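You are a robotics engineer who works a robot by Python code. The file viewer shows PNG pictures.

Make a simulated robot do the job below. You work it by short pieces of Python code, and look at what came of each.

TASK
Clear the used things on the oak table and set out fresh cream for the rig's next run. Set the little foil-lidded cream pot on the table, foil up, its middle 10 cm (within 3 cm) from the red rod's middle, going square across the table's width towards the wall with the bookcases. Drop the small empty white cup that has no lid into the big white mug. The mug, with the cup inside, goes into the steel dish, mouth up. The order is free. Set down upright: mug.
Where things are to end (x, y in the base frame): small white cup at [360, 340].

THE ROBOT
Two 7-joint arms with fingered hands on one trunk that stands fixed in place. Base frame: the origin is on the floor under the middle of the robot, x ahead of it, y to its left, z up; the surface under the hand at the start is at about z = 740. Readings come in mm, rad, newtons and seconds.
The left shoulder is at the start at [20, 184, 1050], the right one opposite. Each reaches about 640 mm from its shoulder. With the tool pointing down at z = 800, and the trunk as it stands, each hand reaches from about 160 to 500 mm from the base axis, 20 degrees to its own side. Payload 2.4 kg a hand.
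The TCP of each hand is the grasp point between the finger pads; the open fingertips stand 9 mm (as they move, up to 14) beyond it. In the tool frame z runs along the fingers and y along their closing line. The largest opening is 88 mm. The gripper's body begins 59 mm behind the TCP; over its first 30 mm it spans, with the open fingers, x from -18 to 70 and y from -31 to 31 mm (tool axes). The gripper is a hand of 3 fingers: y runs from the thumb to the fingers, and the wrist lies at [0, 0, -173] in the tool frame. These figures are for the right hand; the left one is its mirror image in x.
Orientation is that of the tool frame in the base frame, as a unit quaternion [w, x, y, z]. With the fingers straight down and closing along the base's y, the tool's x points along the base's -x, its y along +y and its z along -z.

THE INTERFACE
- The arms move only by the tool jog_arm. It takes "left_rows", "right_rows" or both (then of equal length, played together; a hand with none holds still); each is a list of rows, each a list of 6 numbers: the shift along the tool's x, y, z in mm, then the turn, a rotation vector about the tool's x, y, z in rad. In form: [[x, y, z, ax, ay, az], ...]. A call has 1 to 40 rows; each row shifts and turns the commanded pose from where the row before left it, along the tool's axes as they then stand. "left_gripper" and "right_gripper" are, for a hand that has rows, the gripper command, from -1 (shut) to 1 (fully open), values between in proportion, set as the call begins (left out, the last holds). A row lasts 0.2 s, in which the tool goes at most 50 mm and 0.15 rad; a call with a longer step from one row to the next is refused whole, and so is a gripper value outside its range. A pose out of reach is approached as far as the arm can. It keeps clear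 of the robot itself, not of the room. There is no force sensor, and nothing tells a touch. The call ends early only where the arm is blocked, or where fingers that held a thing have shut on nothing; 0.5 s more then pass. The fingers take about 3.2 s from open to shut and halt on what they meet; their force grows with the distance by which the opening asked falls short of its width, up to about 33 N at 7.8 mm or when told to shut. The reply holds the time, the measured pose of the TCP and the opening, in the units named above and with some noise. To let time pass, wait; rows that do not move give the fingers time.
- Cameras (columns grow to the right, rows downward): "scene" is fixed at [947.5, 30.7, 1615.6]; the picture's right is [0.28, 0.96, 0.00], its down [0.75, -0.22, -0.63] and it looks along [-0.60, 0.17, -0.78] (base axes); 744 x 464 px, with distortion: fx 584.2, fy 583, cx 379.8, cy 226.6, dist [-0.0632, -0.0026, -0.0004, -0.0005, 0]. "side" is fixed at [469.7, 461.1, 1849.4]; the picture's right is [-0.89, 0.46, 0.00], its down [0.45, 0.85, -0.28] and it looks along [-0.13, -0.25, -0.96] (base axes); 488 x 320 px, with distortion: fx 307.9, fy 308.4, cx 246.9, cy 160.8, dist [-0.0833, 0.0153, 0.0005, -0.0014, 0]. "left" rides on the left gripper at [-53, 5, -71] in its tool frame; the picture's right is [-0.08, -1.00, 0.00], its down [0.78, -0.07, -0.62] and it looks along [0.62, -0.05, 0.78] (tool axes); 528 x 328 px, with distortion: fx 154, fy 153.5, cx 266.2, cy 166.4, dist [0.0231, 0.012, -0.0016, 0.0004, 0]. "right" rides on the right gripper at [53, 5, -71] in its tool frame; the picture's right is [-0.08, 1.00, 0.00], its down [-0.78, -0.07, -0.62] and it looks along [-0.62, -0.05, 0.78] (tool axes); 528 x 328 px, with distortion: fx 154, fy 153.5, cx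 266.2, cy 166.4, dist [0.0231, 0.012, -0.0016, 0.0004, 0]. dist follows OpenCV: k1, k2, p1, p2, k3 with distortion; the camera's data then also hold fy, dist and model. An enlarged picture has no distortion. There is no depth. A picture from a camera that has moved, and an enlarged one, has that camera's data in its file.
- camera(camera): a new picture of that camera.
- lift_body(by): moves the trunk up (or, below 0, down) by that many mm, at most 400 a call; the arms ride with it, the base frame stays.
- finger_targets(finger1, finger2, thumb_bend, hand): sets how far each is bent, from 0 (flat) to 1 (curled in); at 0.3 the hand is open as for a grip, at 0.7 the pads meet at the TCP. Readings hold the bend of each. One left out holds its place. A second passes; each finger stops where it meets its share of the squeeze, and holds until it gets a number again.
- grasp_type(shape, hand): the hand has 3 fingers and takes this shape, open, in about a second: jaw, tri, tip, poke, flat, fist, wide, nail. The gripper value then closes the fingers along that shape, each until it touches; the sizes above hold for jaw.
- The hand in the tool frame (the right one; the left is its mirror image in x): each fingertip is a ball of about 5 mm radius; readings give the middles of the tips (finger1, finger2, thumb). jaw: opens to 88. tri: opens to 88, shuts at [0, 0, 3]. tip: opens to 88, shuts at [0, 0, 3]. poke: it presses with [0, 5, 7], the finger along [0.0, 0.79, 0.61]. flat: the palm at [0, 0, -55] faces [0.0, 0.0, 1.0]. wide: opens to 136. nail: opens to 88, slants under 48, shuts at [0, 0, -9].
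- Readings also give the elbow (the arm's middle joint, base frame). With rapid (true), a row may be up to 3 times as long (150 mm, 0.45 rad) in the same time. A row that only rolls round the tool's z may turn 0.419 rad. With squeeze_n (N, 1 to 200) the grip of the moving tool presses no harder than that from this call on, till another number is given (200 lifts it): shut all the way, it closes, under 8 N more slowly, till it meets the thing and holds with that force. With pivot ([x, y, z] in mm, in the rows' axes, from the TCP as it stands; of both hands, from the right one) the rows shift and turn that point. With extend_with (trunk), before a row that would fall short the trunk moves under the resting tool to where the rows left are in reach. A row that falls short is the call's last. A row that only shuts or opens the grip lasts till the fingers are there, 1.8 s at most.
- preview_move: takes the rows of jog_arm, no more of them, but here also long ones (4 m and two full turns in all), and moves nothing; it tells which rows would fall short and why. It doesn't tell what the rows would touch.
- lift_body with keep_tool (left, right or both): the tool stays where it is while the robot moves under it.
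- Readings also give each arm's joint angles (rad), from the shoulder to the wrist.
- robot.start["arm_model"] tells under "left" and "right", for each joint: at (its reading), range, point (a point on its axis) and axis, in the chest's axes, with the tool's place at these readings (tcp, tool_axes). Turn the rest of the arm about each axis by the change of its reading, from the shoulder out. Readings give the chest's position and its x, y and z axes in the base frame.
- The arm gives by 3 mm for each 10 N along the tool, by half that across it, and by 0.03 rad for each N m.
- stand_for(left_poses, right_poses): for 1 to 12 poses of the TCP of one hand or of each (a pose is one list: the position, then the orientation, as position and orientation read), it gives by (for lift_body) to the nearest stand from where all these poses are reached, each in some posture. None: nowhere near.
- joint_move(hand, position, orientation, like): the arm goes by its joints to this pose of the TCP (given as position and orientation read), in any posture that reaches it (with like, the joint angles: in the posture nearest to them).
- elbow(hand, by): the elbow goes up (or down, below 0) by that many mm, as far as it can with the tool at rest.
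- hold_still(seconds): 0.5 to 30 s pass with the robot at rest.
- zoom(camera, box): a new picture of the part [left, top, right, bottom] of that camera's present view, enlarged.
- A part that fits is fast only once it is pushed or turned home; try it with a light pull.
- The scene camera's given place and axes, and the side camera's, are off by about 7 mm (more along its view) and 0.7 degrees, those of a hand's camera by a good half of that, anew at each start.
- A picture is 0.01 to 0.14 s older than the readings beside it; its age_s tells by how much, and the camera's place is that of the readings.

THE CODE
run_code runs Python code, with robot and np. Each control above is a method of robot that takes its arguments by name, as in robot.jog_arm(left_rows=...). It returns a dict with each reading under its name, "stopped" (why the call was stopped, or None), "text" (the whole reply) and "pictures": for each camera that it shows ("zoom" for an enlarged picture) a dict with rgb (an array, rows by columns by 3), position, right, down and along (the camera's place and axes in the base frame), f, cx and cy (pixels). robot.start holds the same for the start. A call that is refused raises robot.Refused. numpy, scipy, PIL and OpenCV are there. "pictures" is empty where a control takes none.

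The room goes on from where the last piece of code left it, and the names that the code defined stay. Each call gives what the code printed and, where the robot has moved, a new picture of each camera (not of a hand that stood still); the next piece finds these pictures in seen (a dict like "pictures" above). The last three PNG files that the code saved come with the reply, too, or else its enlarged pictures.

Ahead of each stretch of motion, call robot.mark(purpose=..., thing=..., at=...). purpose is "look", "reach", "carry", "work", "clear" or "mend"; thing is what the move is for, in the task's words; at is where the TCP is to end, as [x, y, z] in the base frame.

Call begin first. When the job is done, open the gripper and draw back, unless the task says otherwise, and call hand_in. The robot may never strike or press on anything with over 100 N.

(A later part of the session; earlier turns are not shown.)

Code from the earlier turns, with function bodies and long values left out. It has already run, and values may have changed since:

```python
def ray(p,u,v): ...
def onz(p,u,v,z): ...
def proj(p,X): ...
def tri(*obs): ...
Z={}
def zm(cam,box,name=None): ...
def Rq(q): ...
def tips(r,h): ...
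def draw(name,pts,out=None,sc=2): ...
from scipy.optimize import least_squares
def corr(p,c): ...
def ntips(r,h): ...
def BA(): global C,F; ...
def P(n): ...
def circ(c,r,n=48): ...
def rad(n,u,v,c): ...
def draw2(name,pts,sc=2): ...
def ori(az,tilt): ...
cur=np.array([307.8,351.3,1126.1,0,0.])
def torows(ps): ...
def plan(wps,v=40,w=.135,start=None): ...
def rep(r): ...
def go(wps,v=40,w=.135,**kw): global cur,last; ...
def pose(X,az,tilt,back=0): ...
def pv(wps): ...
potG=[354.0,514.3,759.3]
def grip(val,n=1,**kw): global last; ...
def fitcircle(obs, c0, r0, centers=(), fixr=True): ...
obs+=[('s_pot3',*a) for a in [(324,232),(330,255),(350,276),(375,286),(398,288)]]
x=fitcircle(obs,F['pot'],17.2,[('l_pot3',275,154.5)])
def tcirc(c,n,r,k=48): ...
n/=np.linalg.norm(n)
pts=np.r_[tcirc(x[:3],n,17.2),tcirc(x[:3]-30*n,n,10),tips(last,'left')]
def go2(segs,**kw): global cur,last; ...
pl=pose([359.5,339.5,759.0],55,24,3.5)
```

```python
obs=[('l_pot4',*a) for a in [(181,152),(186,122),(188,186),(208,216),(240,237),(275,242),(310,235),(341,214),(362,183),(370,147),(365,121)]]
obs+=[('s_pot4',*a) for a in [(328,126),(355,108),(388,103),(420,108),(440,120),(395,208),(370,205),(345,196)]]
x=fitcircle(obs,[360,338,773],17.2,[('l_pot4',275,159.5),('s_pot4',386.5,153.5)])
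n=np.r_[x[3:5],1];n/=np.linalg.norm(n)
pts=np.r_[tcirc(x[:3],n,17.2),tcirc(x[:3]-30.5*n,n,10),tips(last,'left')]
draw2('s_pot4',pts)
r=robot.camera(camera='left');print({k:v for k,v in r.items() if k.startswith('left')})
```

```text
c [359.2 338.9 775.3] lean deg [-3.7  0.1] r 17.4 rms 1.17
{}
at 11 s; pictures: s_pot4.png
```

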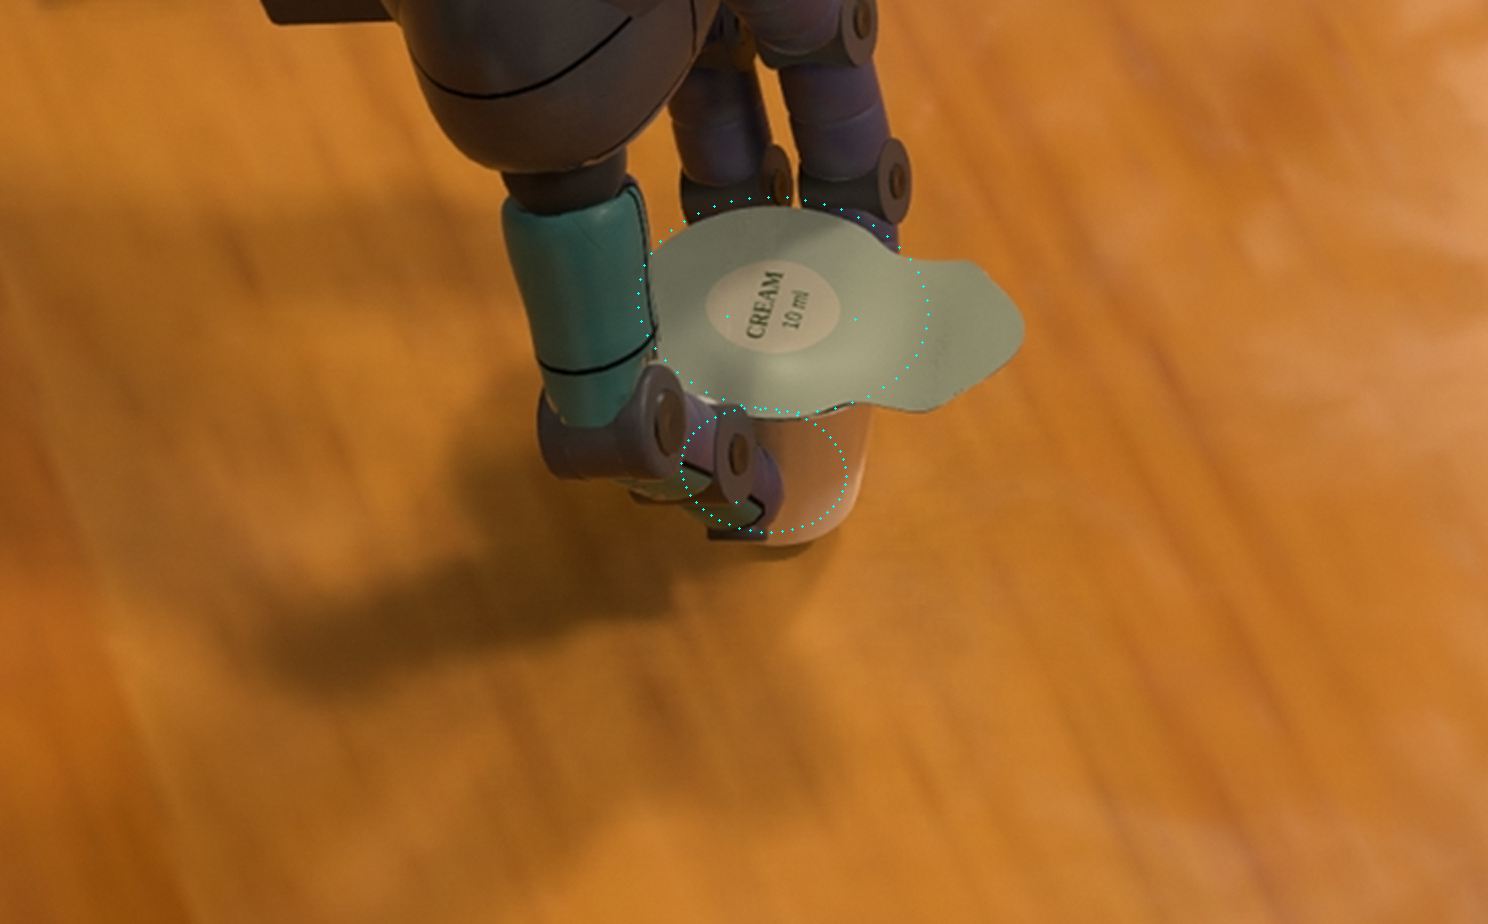

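```python
t=cur.copy();t[2]-=2.2;t[4]=20
go([t],v=10)
robot.mark(purpose='clear',thing='foil-lidded cream pot',at=[350,322,815])
grip(0.25)
zm('scene',[420,215,500,275],'s_pot5');
```

```text
2 rows
t 12.2 stopped None pos [359.5, 337.5, 760.4] err [ 0.8 -0.8  0.4] [-0.   0.1  0.1] w 18.8
 q [1.965, 0.091, -0.339, 1.677, 0.632, -0.061, 1.723] elbow [248.9, 214.4, 1120.0] chest [0.7, 0.4, 1049.3] bend [0.62, 0.63, 0.6] tips [[-7.9, 13.8, 4.3], [8.2, 13.2, 2.8], [-0.8, -16.2, 3.4]]
t 13.5 stopped None pos [359.3, 337.6, 760.3] err [ 0.6 -0.7  0.3] [ 0.   0.  -0.1] w 53.1
 q [1.965, 0.091, -0.339, 1.677, 0.632, -0.059, 1.723] elbow [248.9, 214.4, 1120.0] chest [0.7, 0.5, 1049.3] bend [0.45, 0.45, 0.47] tips [[-8.2, 33.4, 2.2], [8.1, 33.3, 2.6], [0.3, -34.2, 3.5]]
at 13 s; pictures: scene, left, side, s_pot5.png
```

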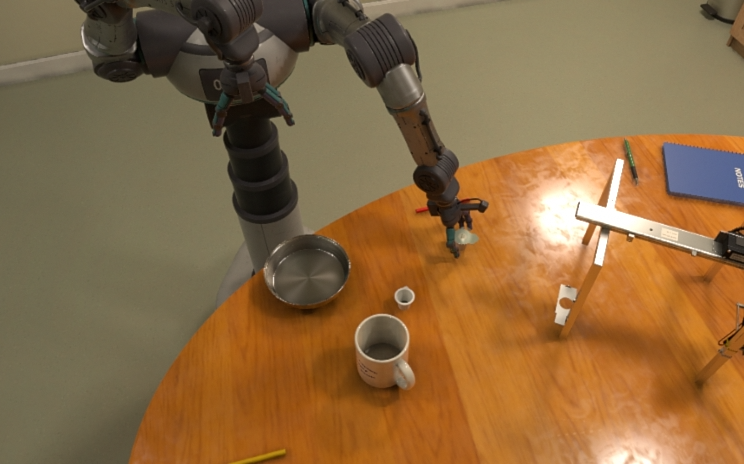

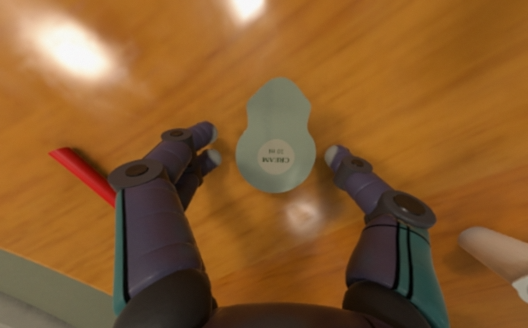

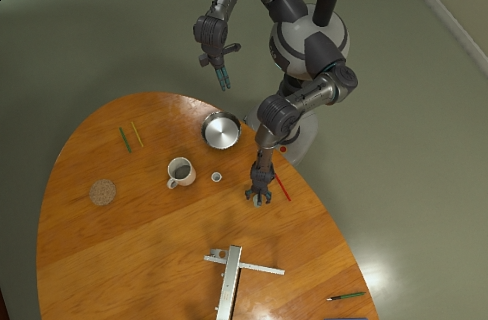

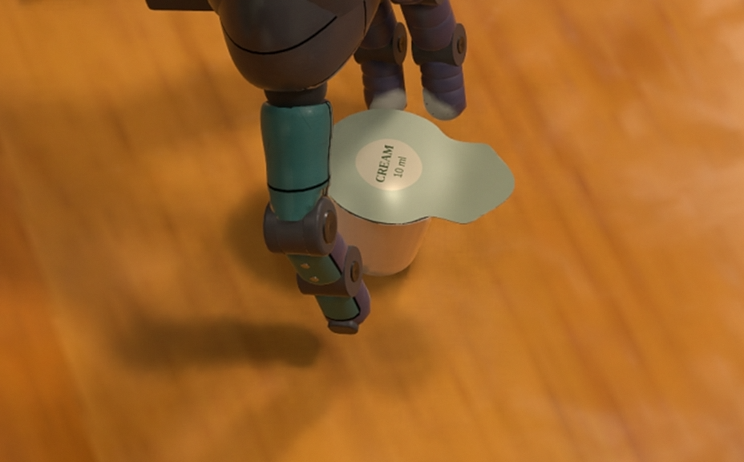

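```python
cupG=[454.3,198.2,758.3]
up=pose(cur[:3],55,20,42)
ps=plan([up,pose([385,255,822],30,25,0),pose(cupG,8,28,52)],v=35)
print(ps)
rows=torows(ps)
robot.mark(purpose='reach',thing='small empty white cup',at=[float(x) for x in pose(cupG,8,28,3.5)[:3].round()])
last=robot.jog_arm(left_rows=rows);cur=ps[-1].copy();rep(last)
zm('left',[180,60,360,200],'l_cup');zm('scene',[430,215,500,265],'s_pot6')
draw2('l_cup',np.r_[circ(F['cup'],17.1),circ([*F['cup'][:2],742],10),tips(last,'left'),[F['cup']]])
```

```text
[[358.7 338.3 760.   55.   20. ]
 [355.3 336.  772.7  55.   20. ]
 [350.6 328.1 797.5  55.   20. ]
 [357.5 304.3 812.5  49.4  21.2]
 [367.1 285.8 818.2  42.2  22.7]
 [377.2 268.1 821.2  35.   24.1]
 [388.8 248.8 821.8  27.8  25.4]
 [402.5 228.7 818.6  20.5  26.4]
 [415.8 211.7 812.8  14.3  27.3]
 [425.2 200.4 807.4  10.1  27.8]
 [430.1 194.8 804.2   8.   28. ]]
t 15.8 stopped None pos [430.6, 192.5, 804.5] err [ 0.5 -2.3  0.3] [ 0.2  0.1 -0.1] w 53.1
 q [2.112, -0.047, -0.033, 1.709, 0.344, 0.082, 1.398] elbow [237.1, 171.1, 1150.4] chest [0.7, 0.4, 1049.3] bend [0.45, 0.45, 0.47] tips [[-8.2, 33.4, 2.2], [8.1, 33.3, 2.6], [0.3, -34.2, 3.5]]
at 16 s; pictures: scene, left, side, s_pot6.png, l_cup.png
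```

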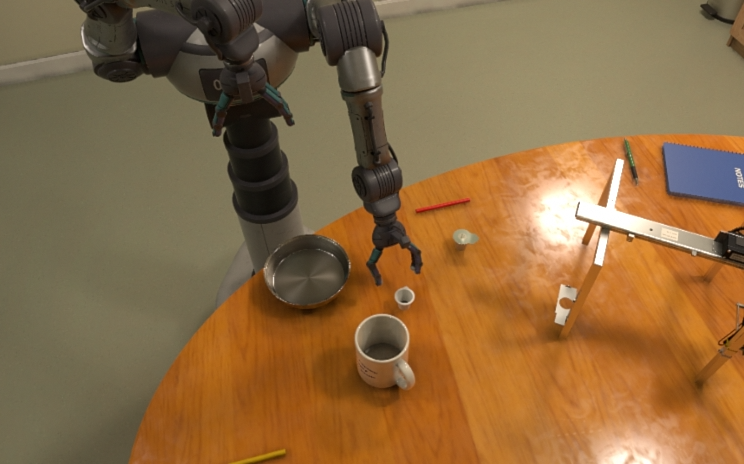

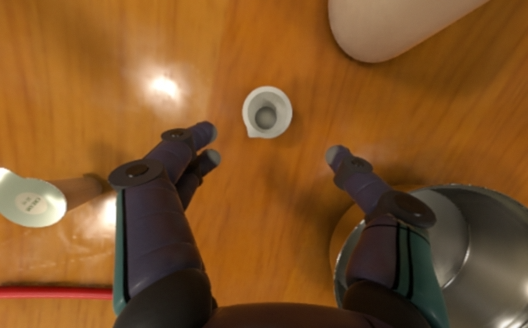

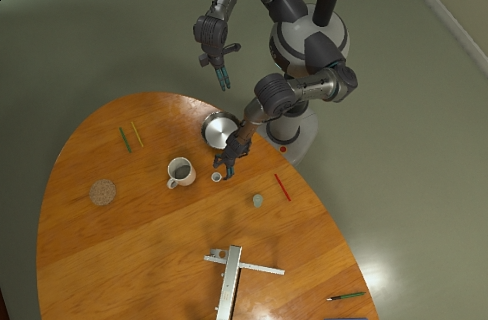

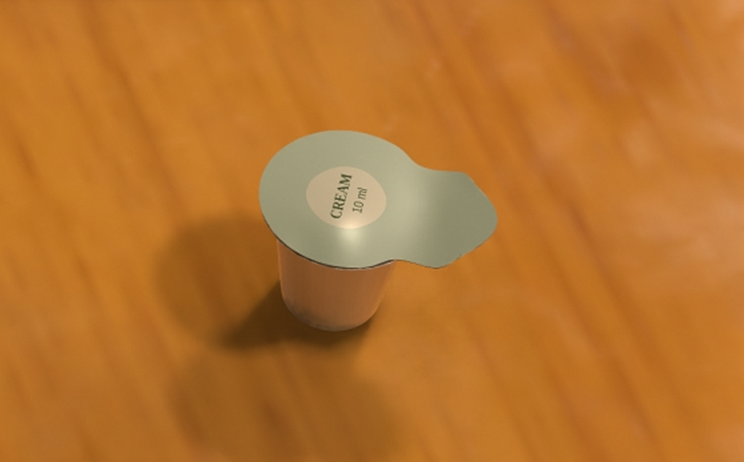

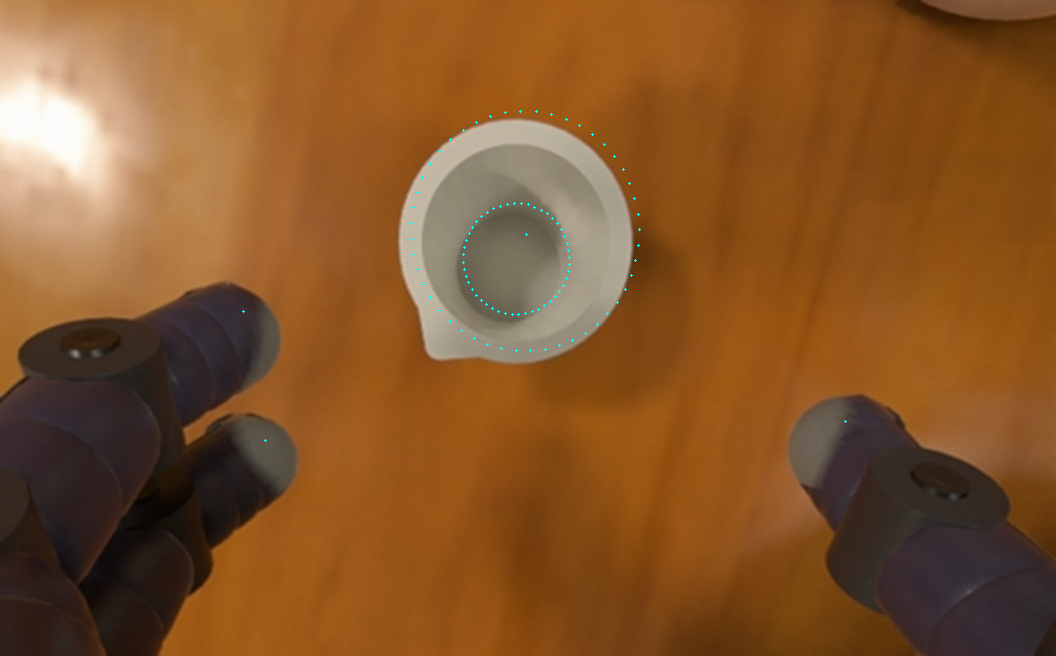

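```python
print('pot now',onz(P('s_pot6'),346,198,772))
cupG=[453.8,198.6,758.5]
go([pose(cupG,8,28,3.5)],v=22)
grip(-1,squeeze_n=4)
zm('left',[180,90,360,230],'l_cup2');zm('scene',[365,265,445,320],'s_cup2');
```

```text
pot now [360.6 338.2 772. ]
5 rows
t 17.1 stopped None pos [452.1, 197.2, 761.5] err [-0.1 -1.2 -0.1] [ 0.2  0.1 -0.2] w 53.1
 q [1.902, -0.038, -0.054, 1.464, 0.354, 0.045, 1.391] elbow [254.9, 177.7, 1104.1] chest [0.7, 0.5, 1049.3] bend [0.45, 0.45, 0.47] tips [[-8.2, 33.4, 2.2], [8.1, 33.3, 2.6], [0.3, -34.2, 3.5]]
t 19.4 stopped None pos [452.3, 197.1, 761.3] err [ 0.1 -1.3 -0.3] [ 0.2  0.1 -0.2] w 18.8
 q [1.901, -0.038, -0.054, 1.464, 0.354, 0.045, 1.391] elbow [254.9, 177.7, 1104.1] chest [0.7, 0.5, 1049.3] bend [0.62, 0.62, 0.61] tips [[-8.5, 15.2, 4.4], [7.8, 13.3, 3.7], [0.0, -16.3, 2.6]]
at 19 s; pictures: scene, left, side, l_cup2.png, s_cup2.png
```

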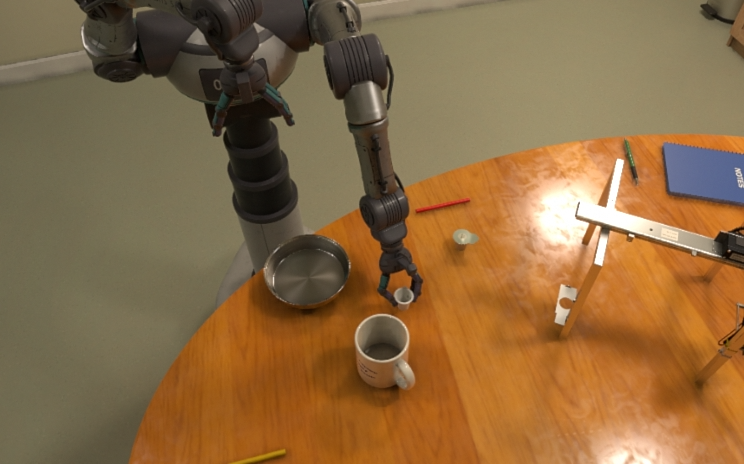

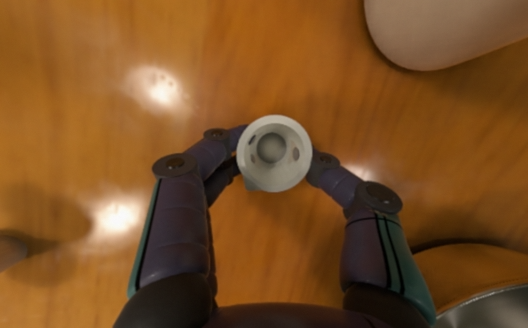

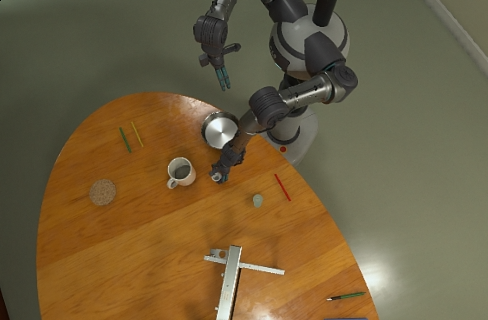

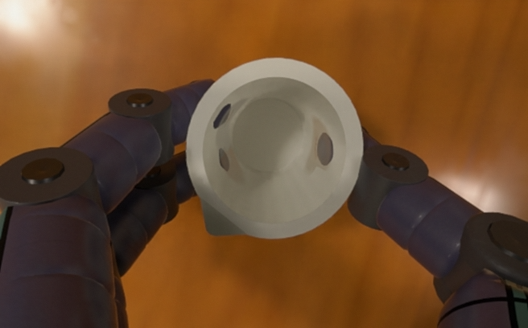

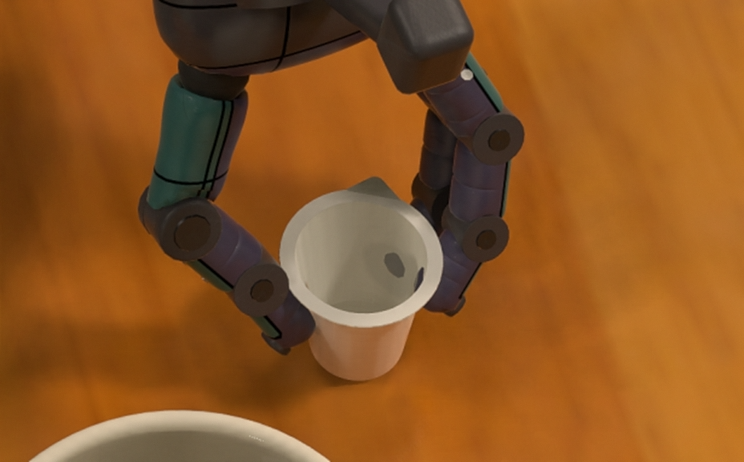

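```python
M=np.array([552.8,131.8])
end=pose([*M,843],0,38,3.5)
wps=[pose([462,194,820],7,30,3.5),pose([500,168,872],4,34,3.5),pose([546,136,872],0,38,3.5),end]
ps=plan(wps,v=32);print(ps)
print(robot.preview_move(left_rows=torows(ps))['text'])
robot.mark(purpose='carry',thing='small empty white cup',at=[float(x) for x in end[:3].round()])
go(wps,v=32)
zm('left',[130,50,410,260],'l_mug');zm('scene',[335,295,435,385],'s_mug2');
draw2('l_mug',np.r_[circ(F['mug'],41),circ(F['mug'],36.3),tips(last,'left')])
```

```text
[[452.2 198.4 761.6   8.   28. ]
 [452.5 198.2 772.8   7.9  28.2]
 [454.7 197.  795.    7.6  28.9]
 [460.1 193.9 822.4   7.   30. ]
 [470.  187.3 847.6   6.2  31.3]
 [485.2 176.8 868.5   5.   32.8]
 [506.9 161.7 874.9   3.2  34.9]
 [529.9 145.6 874.8   1.   37.1]
 [547.3 133.8 869.4   0.   38. ]
 [550.2 132.  853.7   0.   38. ]
 [550.6 131.8 845.8   0.   38. ]]
every row is in reach
left fingertips at the last pose, as now bent (base frame): [[560.0, 146.0, 848.0], [547.0, 145.0, 838.0], [553.0, 115.0, 844.0]]
10 rows
t 21.8 stopped None pos [552.6, 130.3, 846.4] err [ 2.  -1.5  0.6] [-0.   0.1 -0.1] w 18.4
 q [1.848, -0.239, -0.213, 0.929, 0.398, -0.286, 1.491] elbow [253.8, 136.1, 1089.7] chest [0.7, 0.5, 1049.3] bend [0.62, 0.62, 0.61] tips [[-8.0, 14.5, 5.0], [7.8, 13.3, 3.7], [0.0, -16.3, 2.6]]
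at 22 s; pictures: scene, left, side, s_mug2.png, l_mug.png
```

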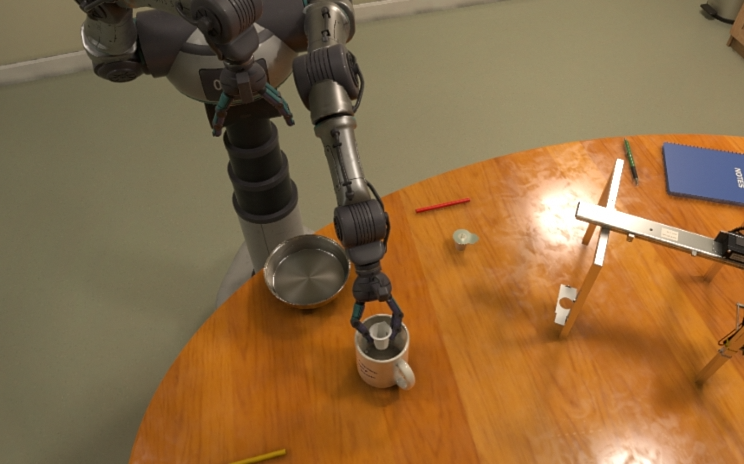

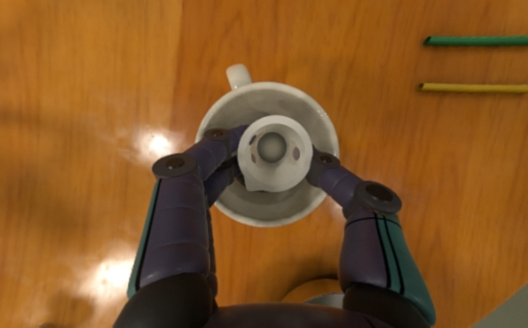

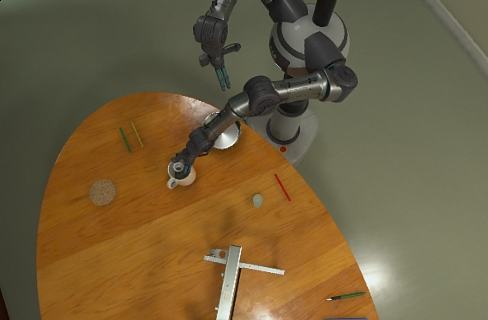

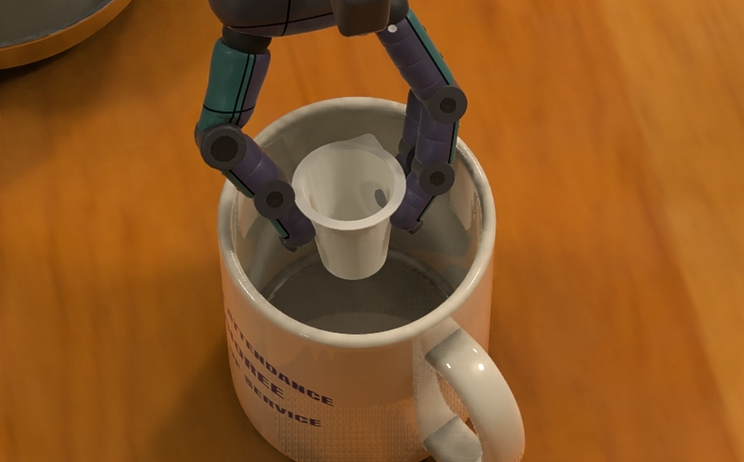

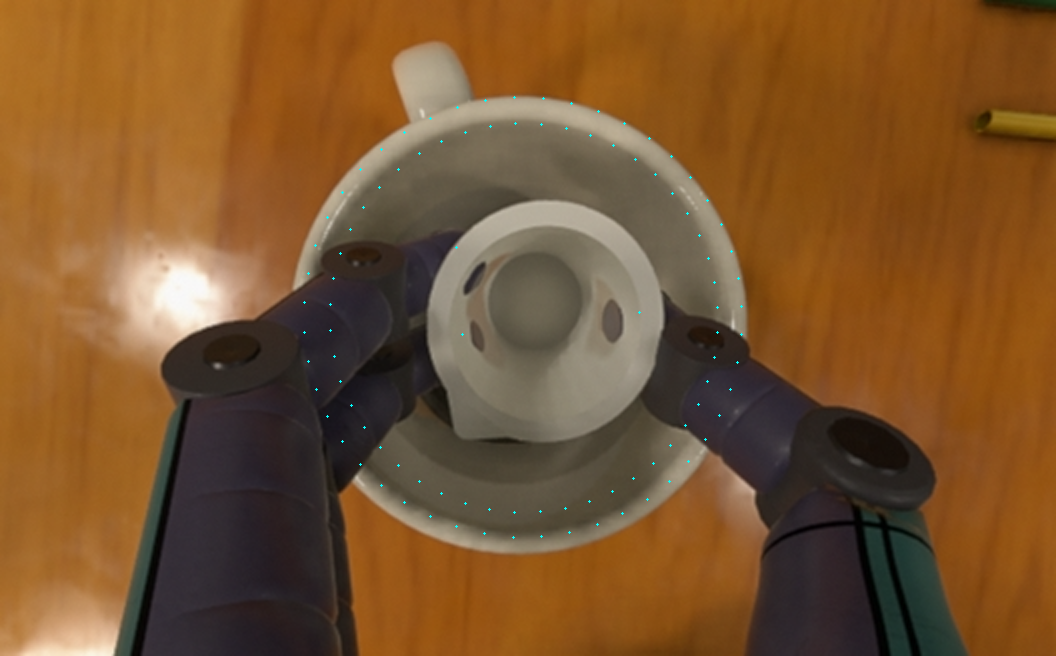

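```python
robot.mark(purpose='clear',thing='small empty white cup',at=[float(x) for x in cur[:3].round()])
grip(-0.02)
zm('left',[130,50,410,260],'l_mug2');zm('scene',[335,295,435,385],'s_mug3');
# finger clearance to the mug for candidate grasps (jaw-open finger shape)
def dmug(X):  # distance to solid cylinder, X rel. to rim centre
    r=np.hypot(X[...,0],X[...,1])-41;z=X[...,2]
    return np.where((r>0)|(z>0),np.hypot(np.maximum(r,0),np.maximum(z,0)),np.maximum(r,z))
J=np.array([[20,-59,8],[37.7,-34.3,7.5],[46.2,-13.2,6.3],[49.3,3,5.3]])
for tilt in (50,60,65,70):
  for depth in (22,30):
    for back in (0,6,10):
        R=ori(0,tilt);T=np.array([-back,0,-depth]);out=[]
        for xo in (-8,0,8):
            o=[]
            for a,b in zip(J[:-1],J[1:]):
                s=np.linspace(0,1,15)[:,None];q=a+(b-a)*s
                X=T+np.c_[np.full(15,xo),q[:,0],q[:,1]]@R.T
                o.append((dmug(X)-q[:,2]).min())
            out.append(o)
        print(tilt,depth,back,*np.array(out),'palm',dmug(T+np.array([[x,0,-55] for x in(-12,0,12)])@R.T).min().round(1))
```

```text
t 23.3 stopped None pos [552.6, 130.5, 846.7] err [ 2.  -1.3  0.9] [ 0.1 -0.  -0.1] w 43.7
 q [1.85, -0.239, -0.213, 0.93, 0.398, -0.284, 1.489] elbow [253.8, 136.1, 1089.7] chest [0.7, 0.4, 1049.3] bend [0.5, 0.51, 0.51] tips [[-8.2, 27.8, 3.7], [7.8, 26.0, 3.6], [-0.2, -27.9, 2.9]]
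50 22 0 [-0.9 -4.2 -0.8] [-2.7 -2.6 -0. ] [0.4 0.1 1.4] palm 9.8
50 22 6 [ 0.7 -2.   0.2] [1.1 0.5 1.6] [4.6 3.2 3.3] palm 15.1
50 22 10 [ 2.5 -0.1  1.3] [3.8 2.6 2.9] [7.5 5.3 4.5] palm 17.4
50 30 0 [-6.  -5.3 -0.8] [-3.2 -2.6 -0. ] [0.4 0.1 1.4] palm 5.5
50 30 6 [-2.4 -2.2  0.2] [1.  0.5 1.6] [4.6 3.2 3.3] palm 8.9
50 30 10 [ 0.2 -0.1  1.3] [3.8 2.6 2.9] [7.5 5.3 4.5] palm 12.4
60 22 0 [-2.4 -3.1 -0.5] [-0.5 -1.2  0.3] [2.1 0.7 1.4] palm 8.6
60 22 6 [ 1.  -0.3  0.8] [3.4 1.6 1.9] [6.3 3.5 3.1] palm 13.8
60 22 10 [3.6 1.6 1.9] [6.3 3.5 3.1] [9.2 5.4 4.2] palm 17.5
60 30 0 [-3.1 -3.1 -0.5] [-0.5 -1.2  0.3] [2.1 0.7 1.4] palm 6.6
60 30 6 [ 0.8 -0.3  0.8] [3.4 1.6 1.9] [6.3 3.5 3.1] palm 10.3
60 30 10 [3.4 1.6 1.9] [6.3 3.5 3.1] [9.2 5.4 4.2] palm 13.2
65 22 0 [-1.8 -2.3 -0.3] [ 0.4 -0.8  0.4] [2.6 0.8 1.3] palm 8.9
65 22 6 [2.1 0.5 1.1] [4.4 2.  2. ] [6.8 3.6 3. ] palm 14.9
65 22 10 [4.8 2.3 2.2] [7.3 3.8 3.1] [9.8 5.4 4. ] palm 18.3
65 30 0 [-1.8 -2.3 -0.3] [ 0.4 -0.8  0.4] [2.6 0.8 1.3] palm 5.6
65 30 6 [2.1 0.5 1.1] [4.4 2.  2. ] [6.8 3.6 3. ] palm 10.6
65 30 10 [4.8 2.3 2.2] [7.3 3.8 3.1] [9.8 5.4 4. ] palm 14.4
70 22 0 [-0.6 -1.6 -0.1] [ 1.1 -0.4  0.5] [2.9 0.8 1.3] palm 10.4
70 22 6 [3.3 1.1 1.4] [5.2 2.3 2.1] [7.2 3.5 2.8] palm 15.0
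70 22 10 [6.1 2.8 2.4] [8.1 4.  3.2] [10.2  5.3  3.9] palm 18.4
70 30 0 [-0.6 -1.6 -0.1] [ 1.1 -0.4  0.5] [2.9 0.8 1.3] palm 6.6
70 30 6 [3.3 1.1 1.4] [5.2 2.3 2.1] [7.2 3.5 2.8] palm 12.6
70 30 10 [6.1 2.8 2.4] [8.1 4.  3.2] [10.2  5.3  3.9] palm 16.6
at 23 s; pictures: scene, left, side, l_mug2.png, s_mug3.png
```

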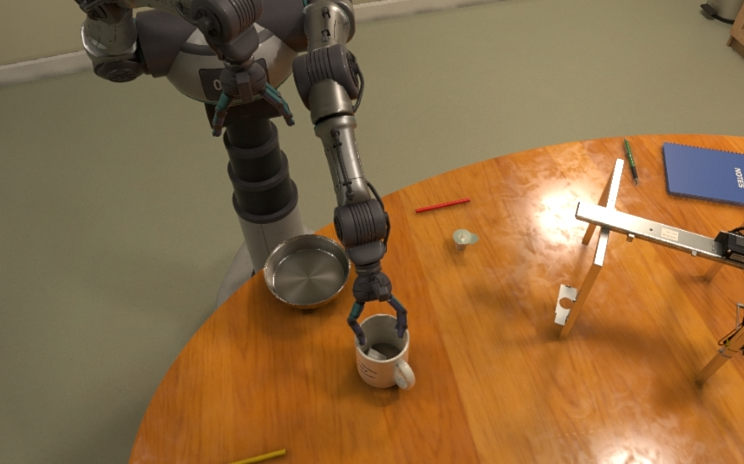

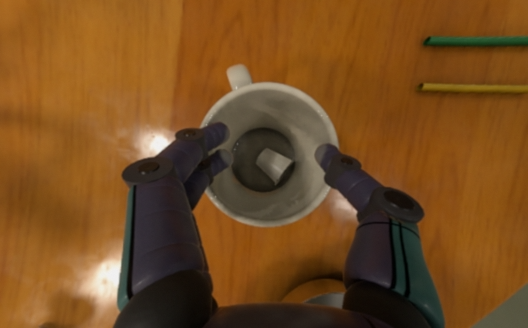

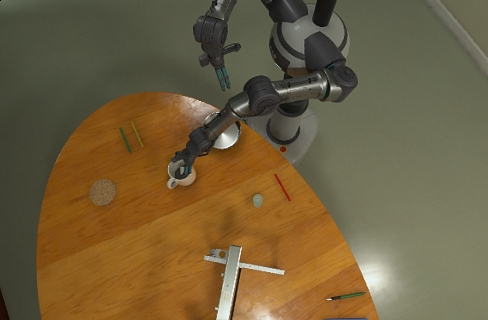

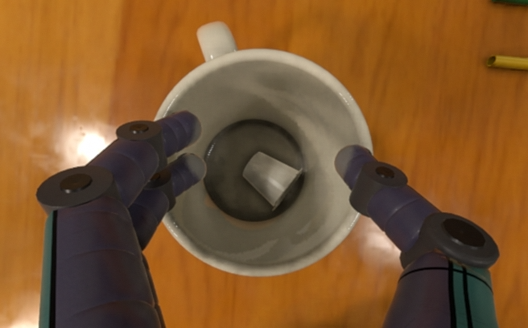

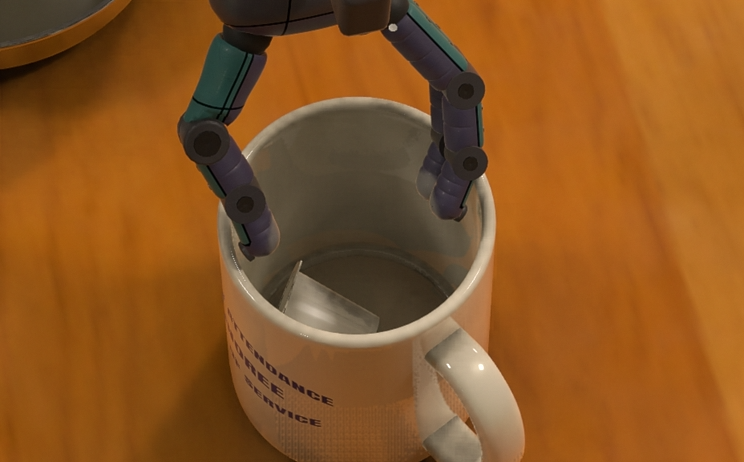

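```python
obs=[('l_mug2',*a) for a in [(262,48),(300,54),(335,74),(362,110),(372,150),(350,232),(320,261),(290,273),(262,276),(225,271),(190,252),(158,114),(178,83),(200,66)]]
pts=np.array([onz(P(n),u,v,834) for n,u,v in obs])
A=np.c_[2*pts[:,:2],np.ones(len(pts))];s=np.linalg.lstsq(A,(pts[:,:2]**2).sum(1),rcond=None)[0];print(s[:2],np.sqrt(s[2]+s[0]**2+s[1]**2))
G=np.array([546.3,132.5,808,0,68.])
pv([[538,132.5,862,0,50],G,[540,130,865,0,68],[350,50,865,-15,68],[350,50,820,-15,68],[340,53,885,-15,55]])
robot.mark(purpose='reach',thing='big white mug',at=[546.,132.,808.])
go([[547,132,857,0,42],[538,132.5,862,0,50]],v=20)
last=robot.grasp_type(shape='wide',hand='left');rep(last)
```

```text
[551.2 132. ] 42.85176149968089
every row is in reach
left fingertips at the last pose, as now bent (base frame): [[355.0, 76.0, 890.0], [346.0, 77.0, 876.0], [335.0, 24.0, 884.0]]
4 rows
t 24.6 stopped None pos [538.2, 131.8, 863.2] err [ 0.2 -0.7  1.2] [-0.   0.1 -0.1] w 44.1
 q [2.011, -0.175, -0.012, 1.311, 0.358, 0.176, 1.384] elbow [241.5, 145.5, 1127.5] chest [0.7, 0.4, 1049.3] bend [0.5, 0.51, 0.51] tips [[-8.2, 27.8, 3.7], [7.8, 26.0, 3.6], [-0.2, -27.9, 2.9]]
t 25.5 stopped None pos [538.3, 131.9, 863.2] err [ 0.3 -0.6  1.2] [ 0.1  0.1 -0.2] w 134.9
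 q [2.011, -0.175, -0.012, 1.311, 0.358, 0.176, 1.384] elbow [241.5, 145.5, 1127.5] chest [0.7, 0.4, 1049.3] bend [0.0, 0.0, 0.0] tips [[-7.9, 72.4, -11.8], [7.1, 71.8, -13.0], [-0.2, -72.1, -13.1]]
at 25 s; pictures: scene, left, side
```

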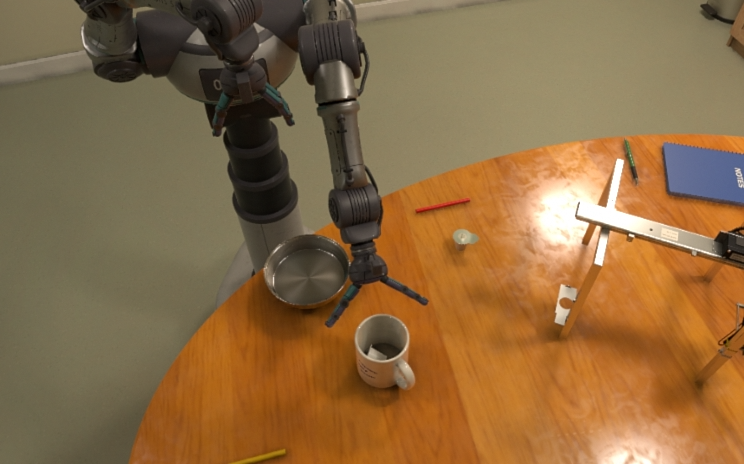

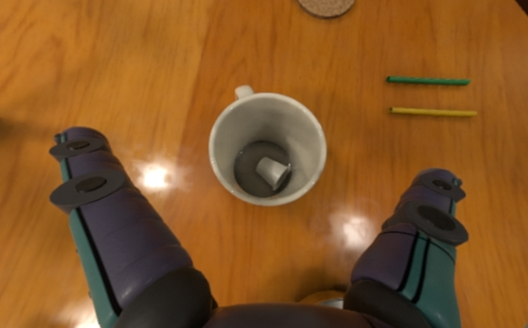

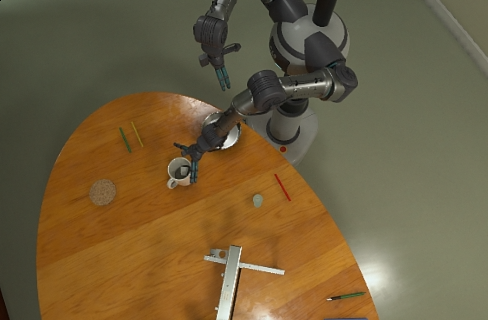

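```python
G=np.array([545.3,132.6,807,0,68.])
go([[536,132.6,832,0,62],G],v=20)
grip(-1,squeeze_n=24)
zm('left',[100,60,440,290],'l_mug3');zm('scene',[325,285,445,395],'s_mug4');zm('side',[155,145,225,200],'d_mug4');
```

```text
6 rows
t 26.9 stopped None pos [546.4, 131.9, 807.1] err [ 1.1 -0.7  0.1] [ 0.   0.2 -0.2] w 135.9
 q [1.691, -0.141, 0.021, 1.194, 0.209, 0.696, 1.461] elbow [257.4, 149.8, 1054.7] chest [-0.3, 0.3, 1051.0] bend [0.0, 0.0, 0.0] tips [[-8.4, 73.3, -14.3], [7.4, 73.5, -14.0], [0.5, -73.5, -13.8]]
t 30.2 stopped None pos [545.9, 131.7, 807.6] err [ 0.6 -0.9  0.6] [-0.   0.2 -0.3] w 73.9
 q [1.695, -0.141, 0.023, 1.197, 0.209, 0.698, 1.463] elbow [255.8, 151.3, 1054.4] chest [-0.5, 0.2, 1051.0] bend [0.36, 0.38, 0.36] tips [[-8.0, 41.9, 5.1], [7.6, 41.0, 2.9], [0.6, -43.5, 3.0]]
at 30 s; pictures: scene, left, side, l_mug3.png, s_mug4.png, d_mug4.png
```

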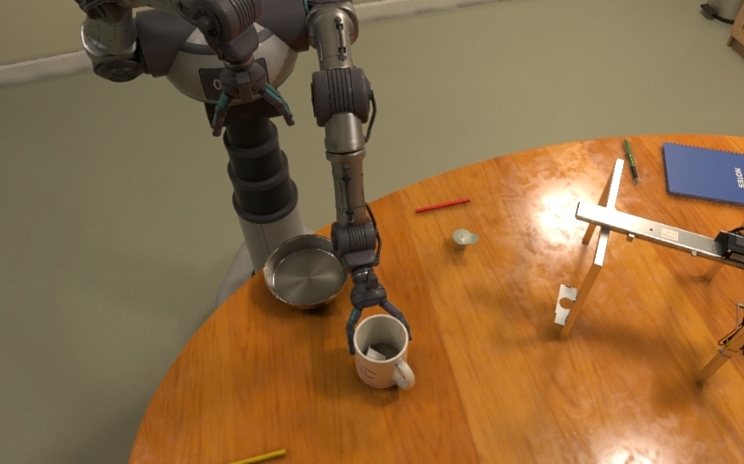

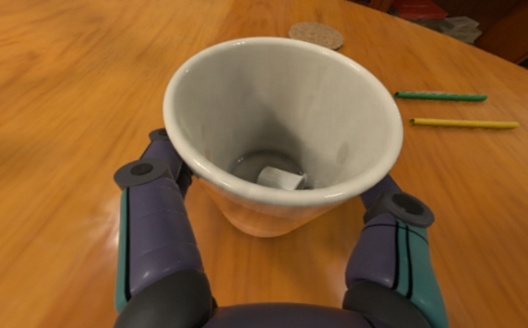

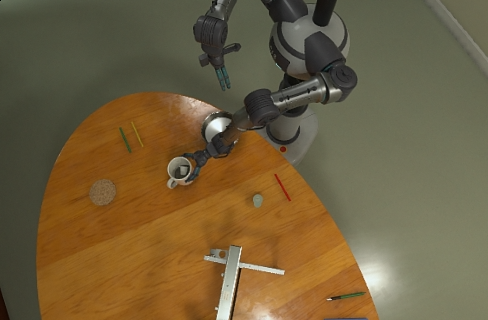

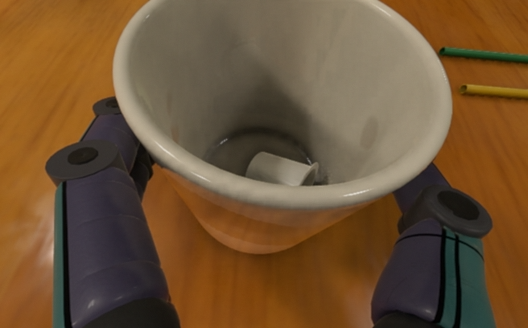

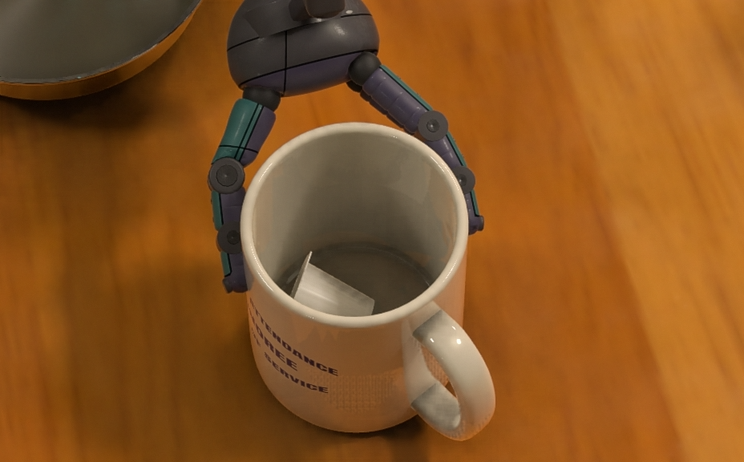

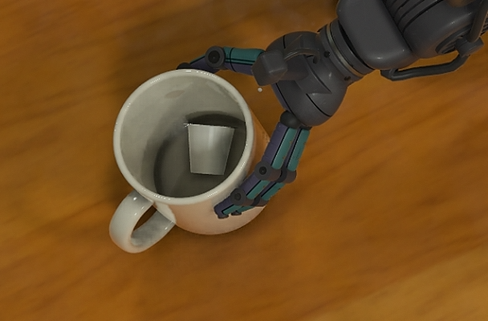

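```python
print(tri((P('s_mug4'),355,224.5),(P('d_mug4'),183.5,137)))
print(onz(P('s_mug4'),355,224.5,834.1),onz(P('d_mug4'),183.5,137,834.1))
print(tips(last,'left'))
Z['l_mug3f']=robot.camera(camera='left')['pictures']['left']
c=onz(P('s_mug4'),355,224.5,834.1)
pts=np.r_[circ(c,41),circ([c[0],c[1],744],40),tips(last,'left')]
draw2('s_mug4',pts);draw2('d_mug4',pts,3);draw2('l_mug3f',pts,3)
```

```text
(array([553. , 130.1, 833.7]), [0.1, 0.1])
[553.2 130.1 834.1] [552.9 130.1 834.1]
[[553.5 173.6 812.9]
 [545.6 172.7 799.3]
 [548.5  88.2 806.1]]
at 30 s; pictures: s_mug4.png, d_mug4.png, l_mug3f.png
```

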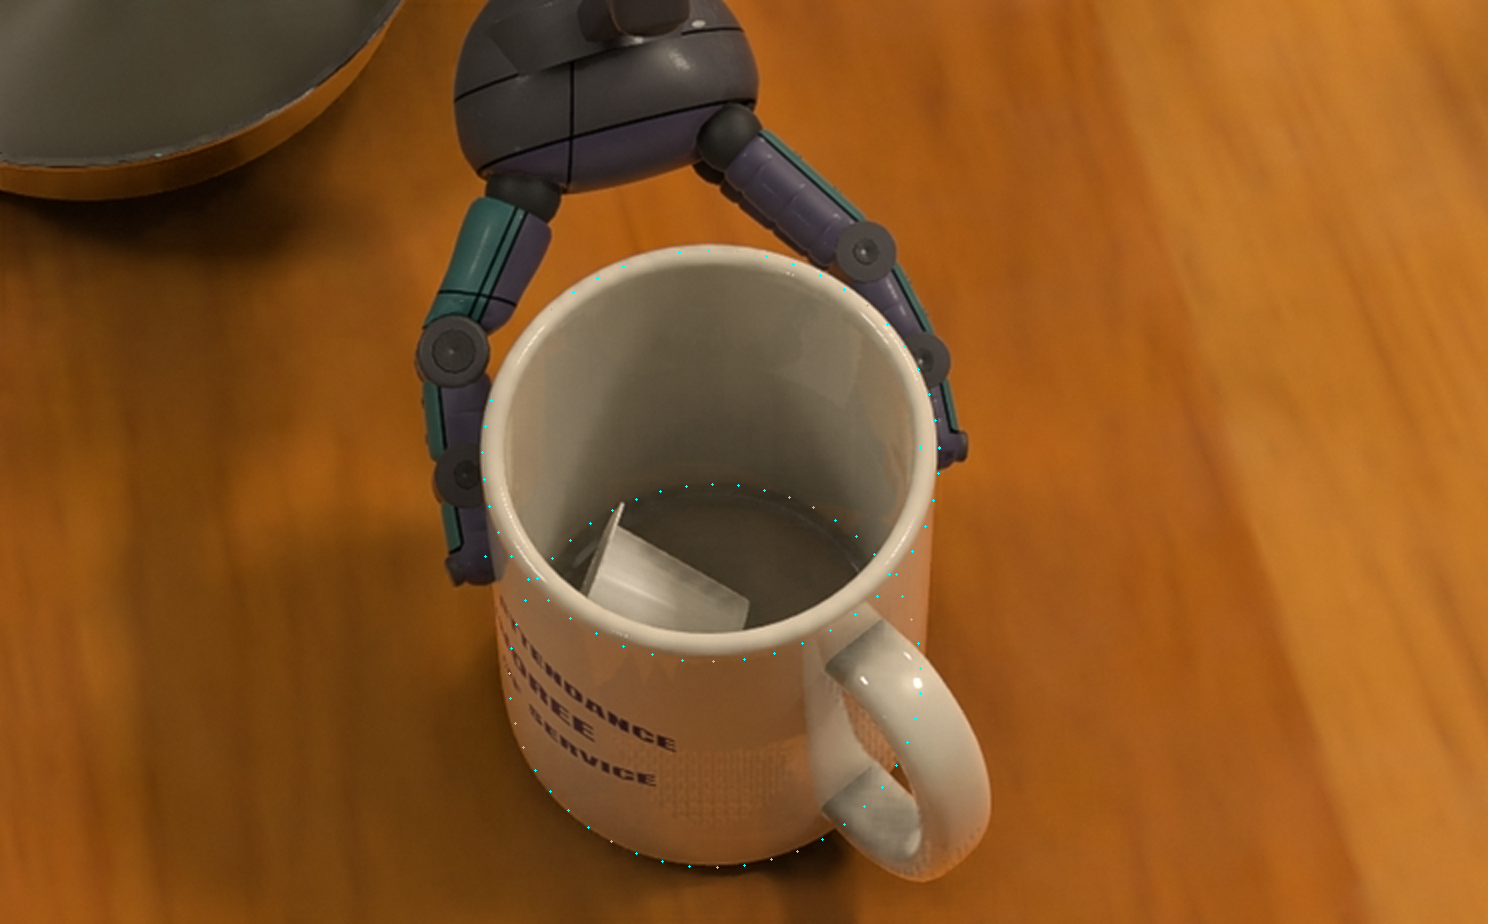

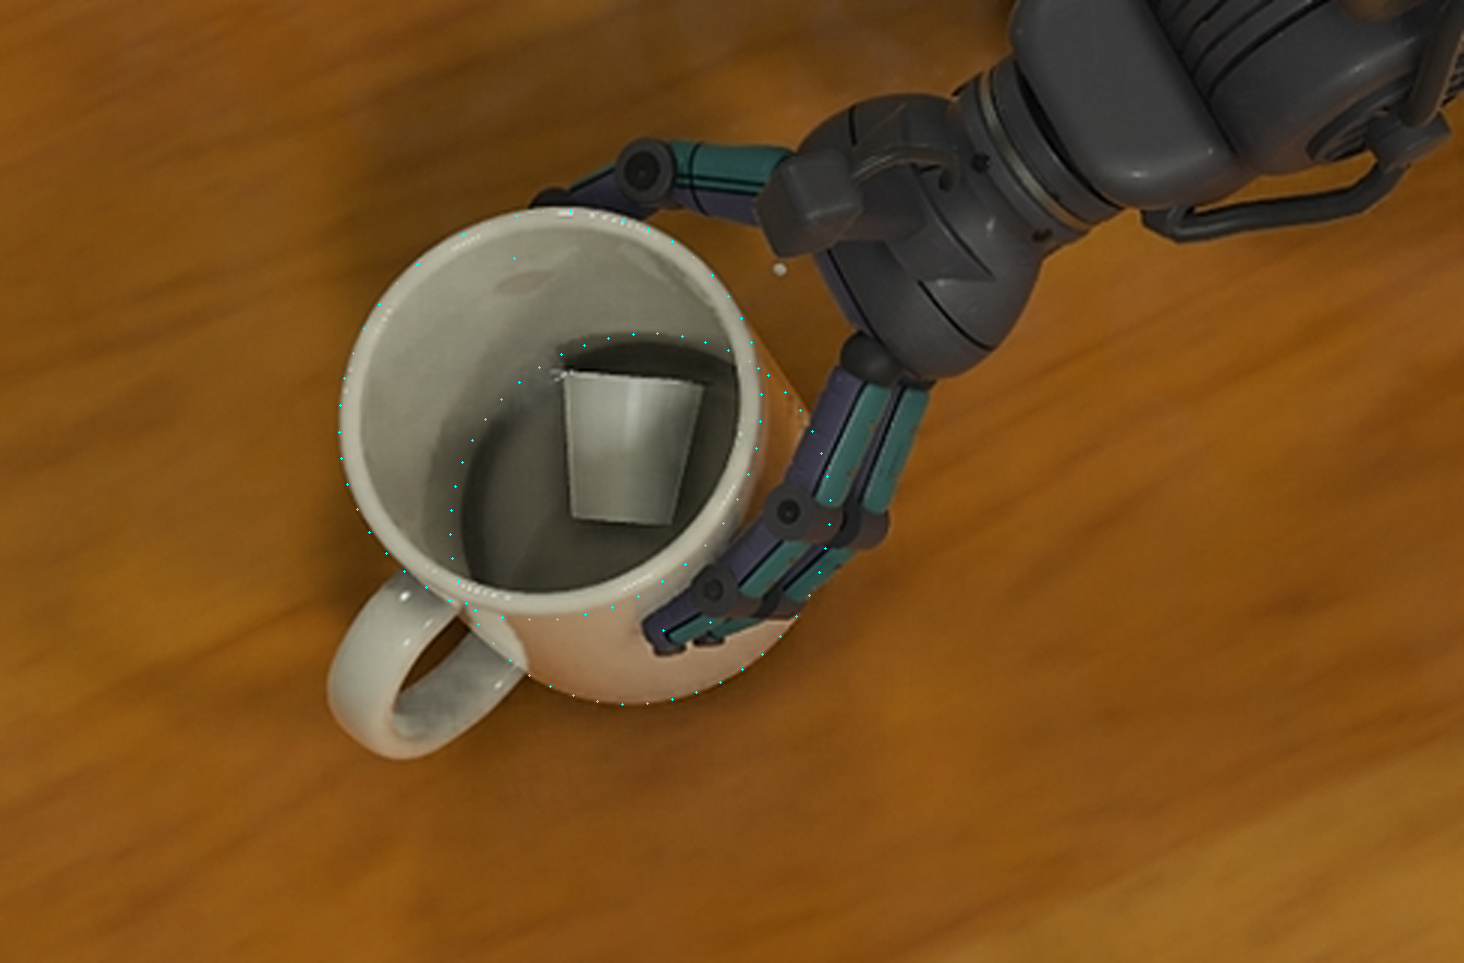

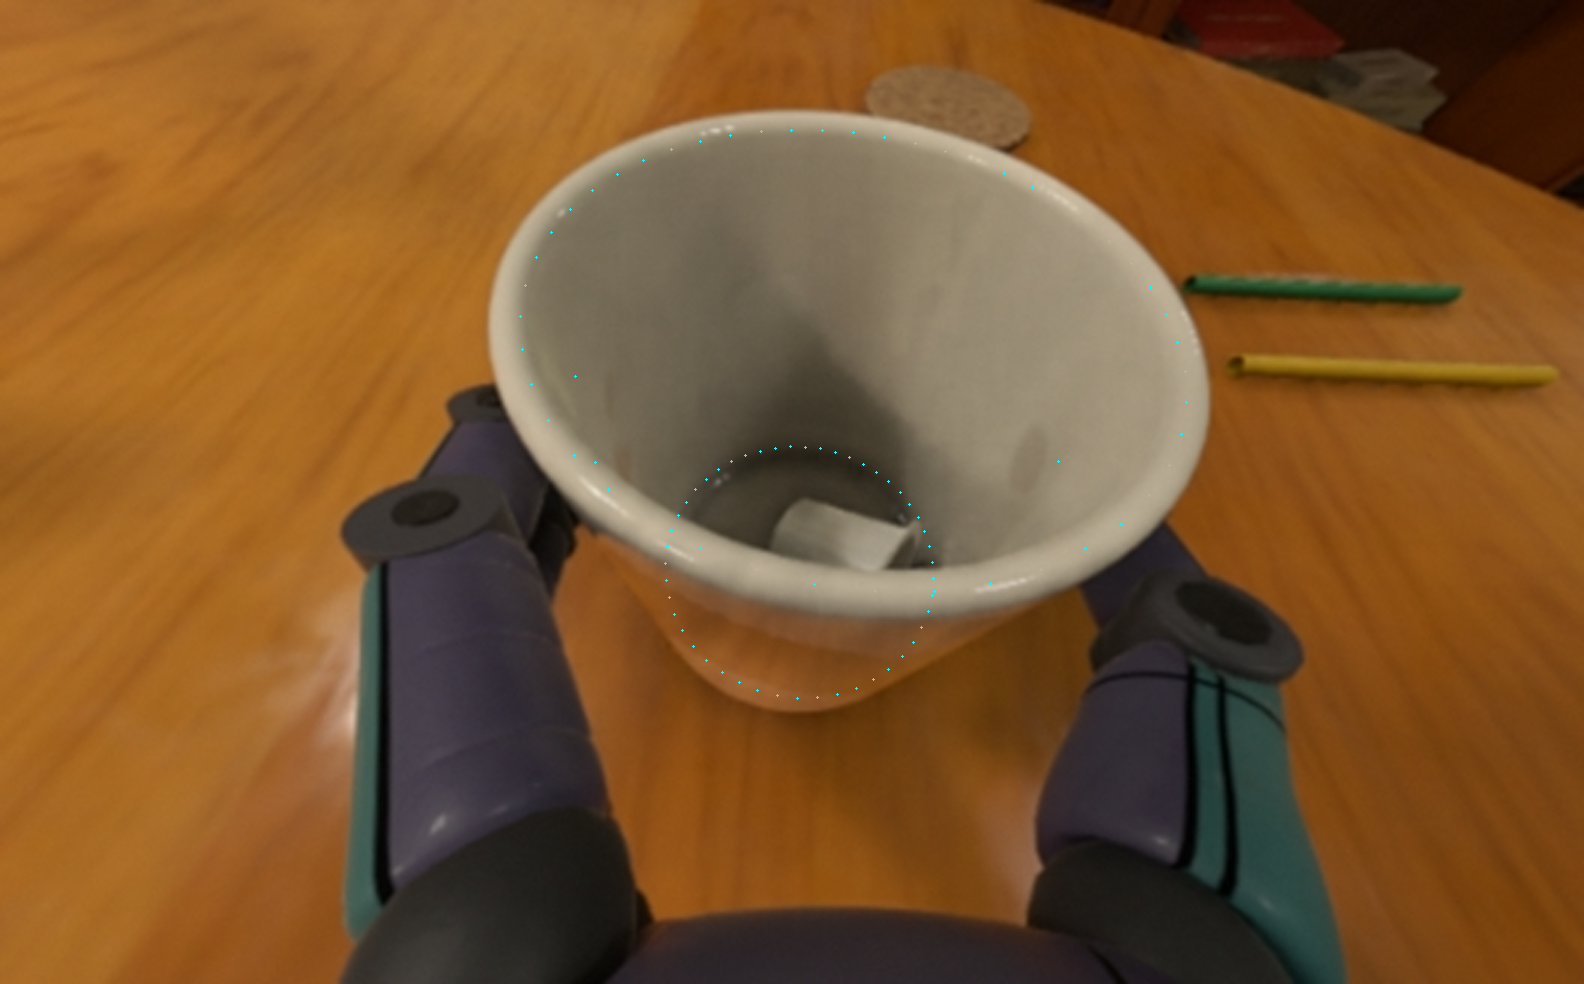

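```python
PL=np.array([341.7,53.3,818.5,-15,68.])
pv([[540,130,850,0,68],[470,103,872,-5,68],[350,56,868,-15,68],PL,[338,54,885,-15,62],[310,190,940,-5,45]])
robot.mark(purpose='carry',thing='big white mug with the cup inside',at=[342.,53.,818.])
go([[544.5,132.3,830,0,68],[536,129,855,-.5,68]],v=18)
Z['l_mug5f']=robot.camera(camera='left')['pictures']['left']
zm('scene',[320,270,440,380],'s_mug5');zm('side',[155,140,225,195],'d_mug5');
d=np.array(last['left_position'])-[545.9,131.7,807.6]
pts=np.r_[circ(c+d,41),circ(np.array([c[0],c[1],744])+d,40),tips(last,'left')]
draw2('s_mug5',pts);draw2('l_mug5f',pts,3)
```

```text
left hand would fall short: row 6 (row 6: joint 4 at its end (1 is at the shoulder); short by 119.0 mm and 0.262 rad; the last pose is in reach with the trunk moved by -100.0 mm; with extend_with the robot looks for a place from which the rows are in reach)
left fingertips at the last pose, as now bent (base frame): [[323.0, 230.0, 943.0], [310.0, 230.0, 933.0], [309.0, 145.0, 938.0]]
5 rows
t 31.5 stopped None pos [537.6, 128.3, 854.0] err [ 1.6 -0.7 -1. ] [-0.   0.3 -0.2] w 73.6
 q [1.904, -0.141, 0.056, 1.415, 0.208, 0.705, 1.463] elbow [251.2, 146.8, 1104.4] chest [-0.2, 0.3, 1051.0] bend [0.36, 0.38, 0.37] tips [[-8.0, 42.7, 5.3], [7.6, 41.0, 2.9], [0.1, -43.1, 3.5]]
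at 32 s; pictures: scene, left, side, d_mug5.png, s_mug5.png, l_mug5f.png
```

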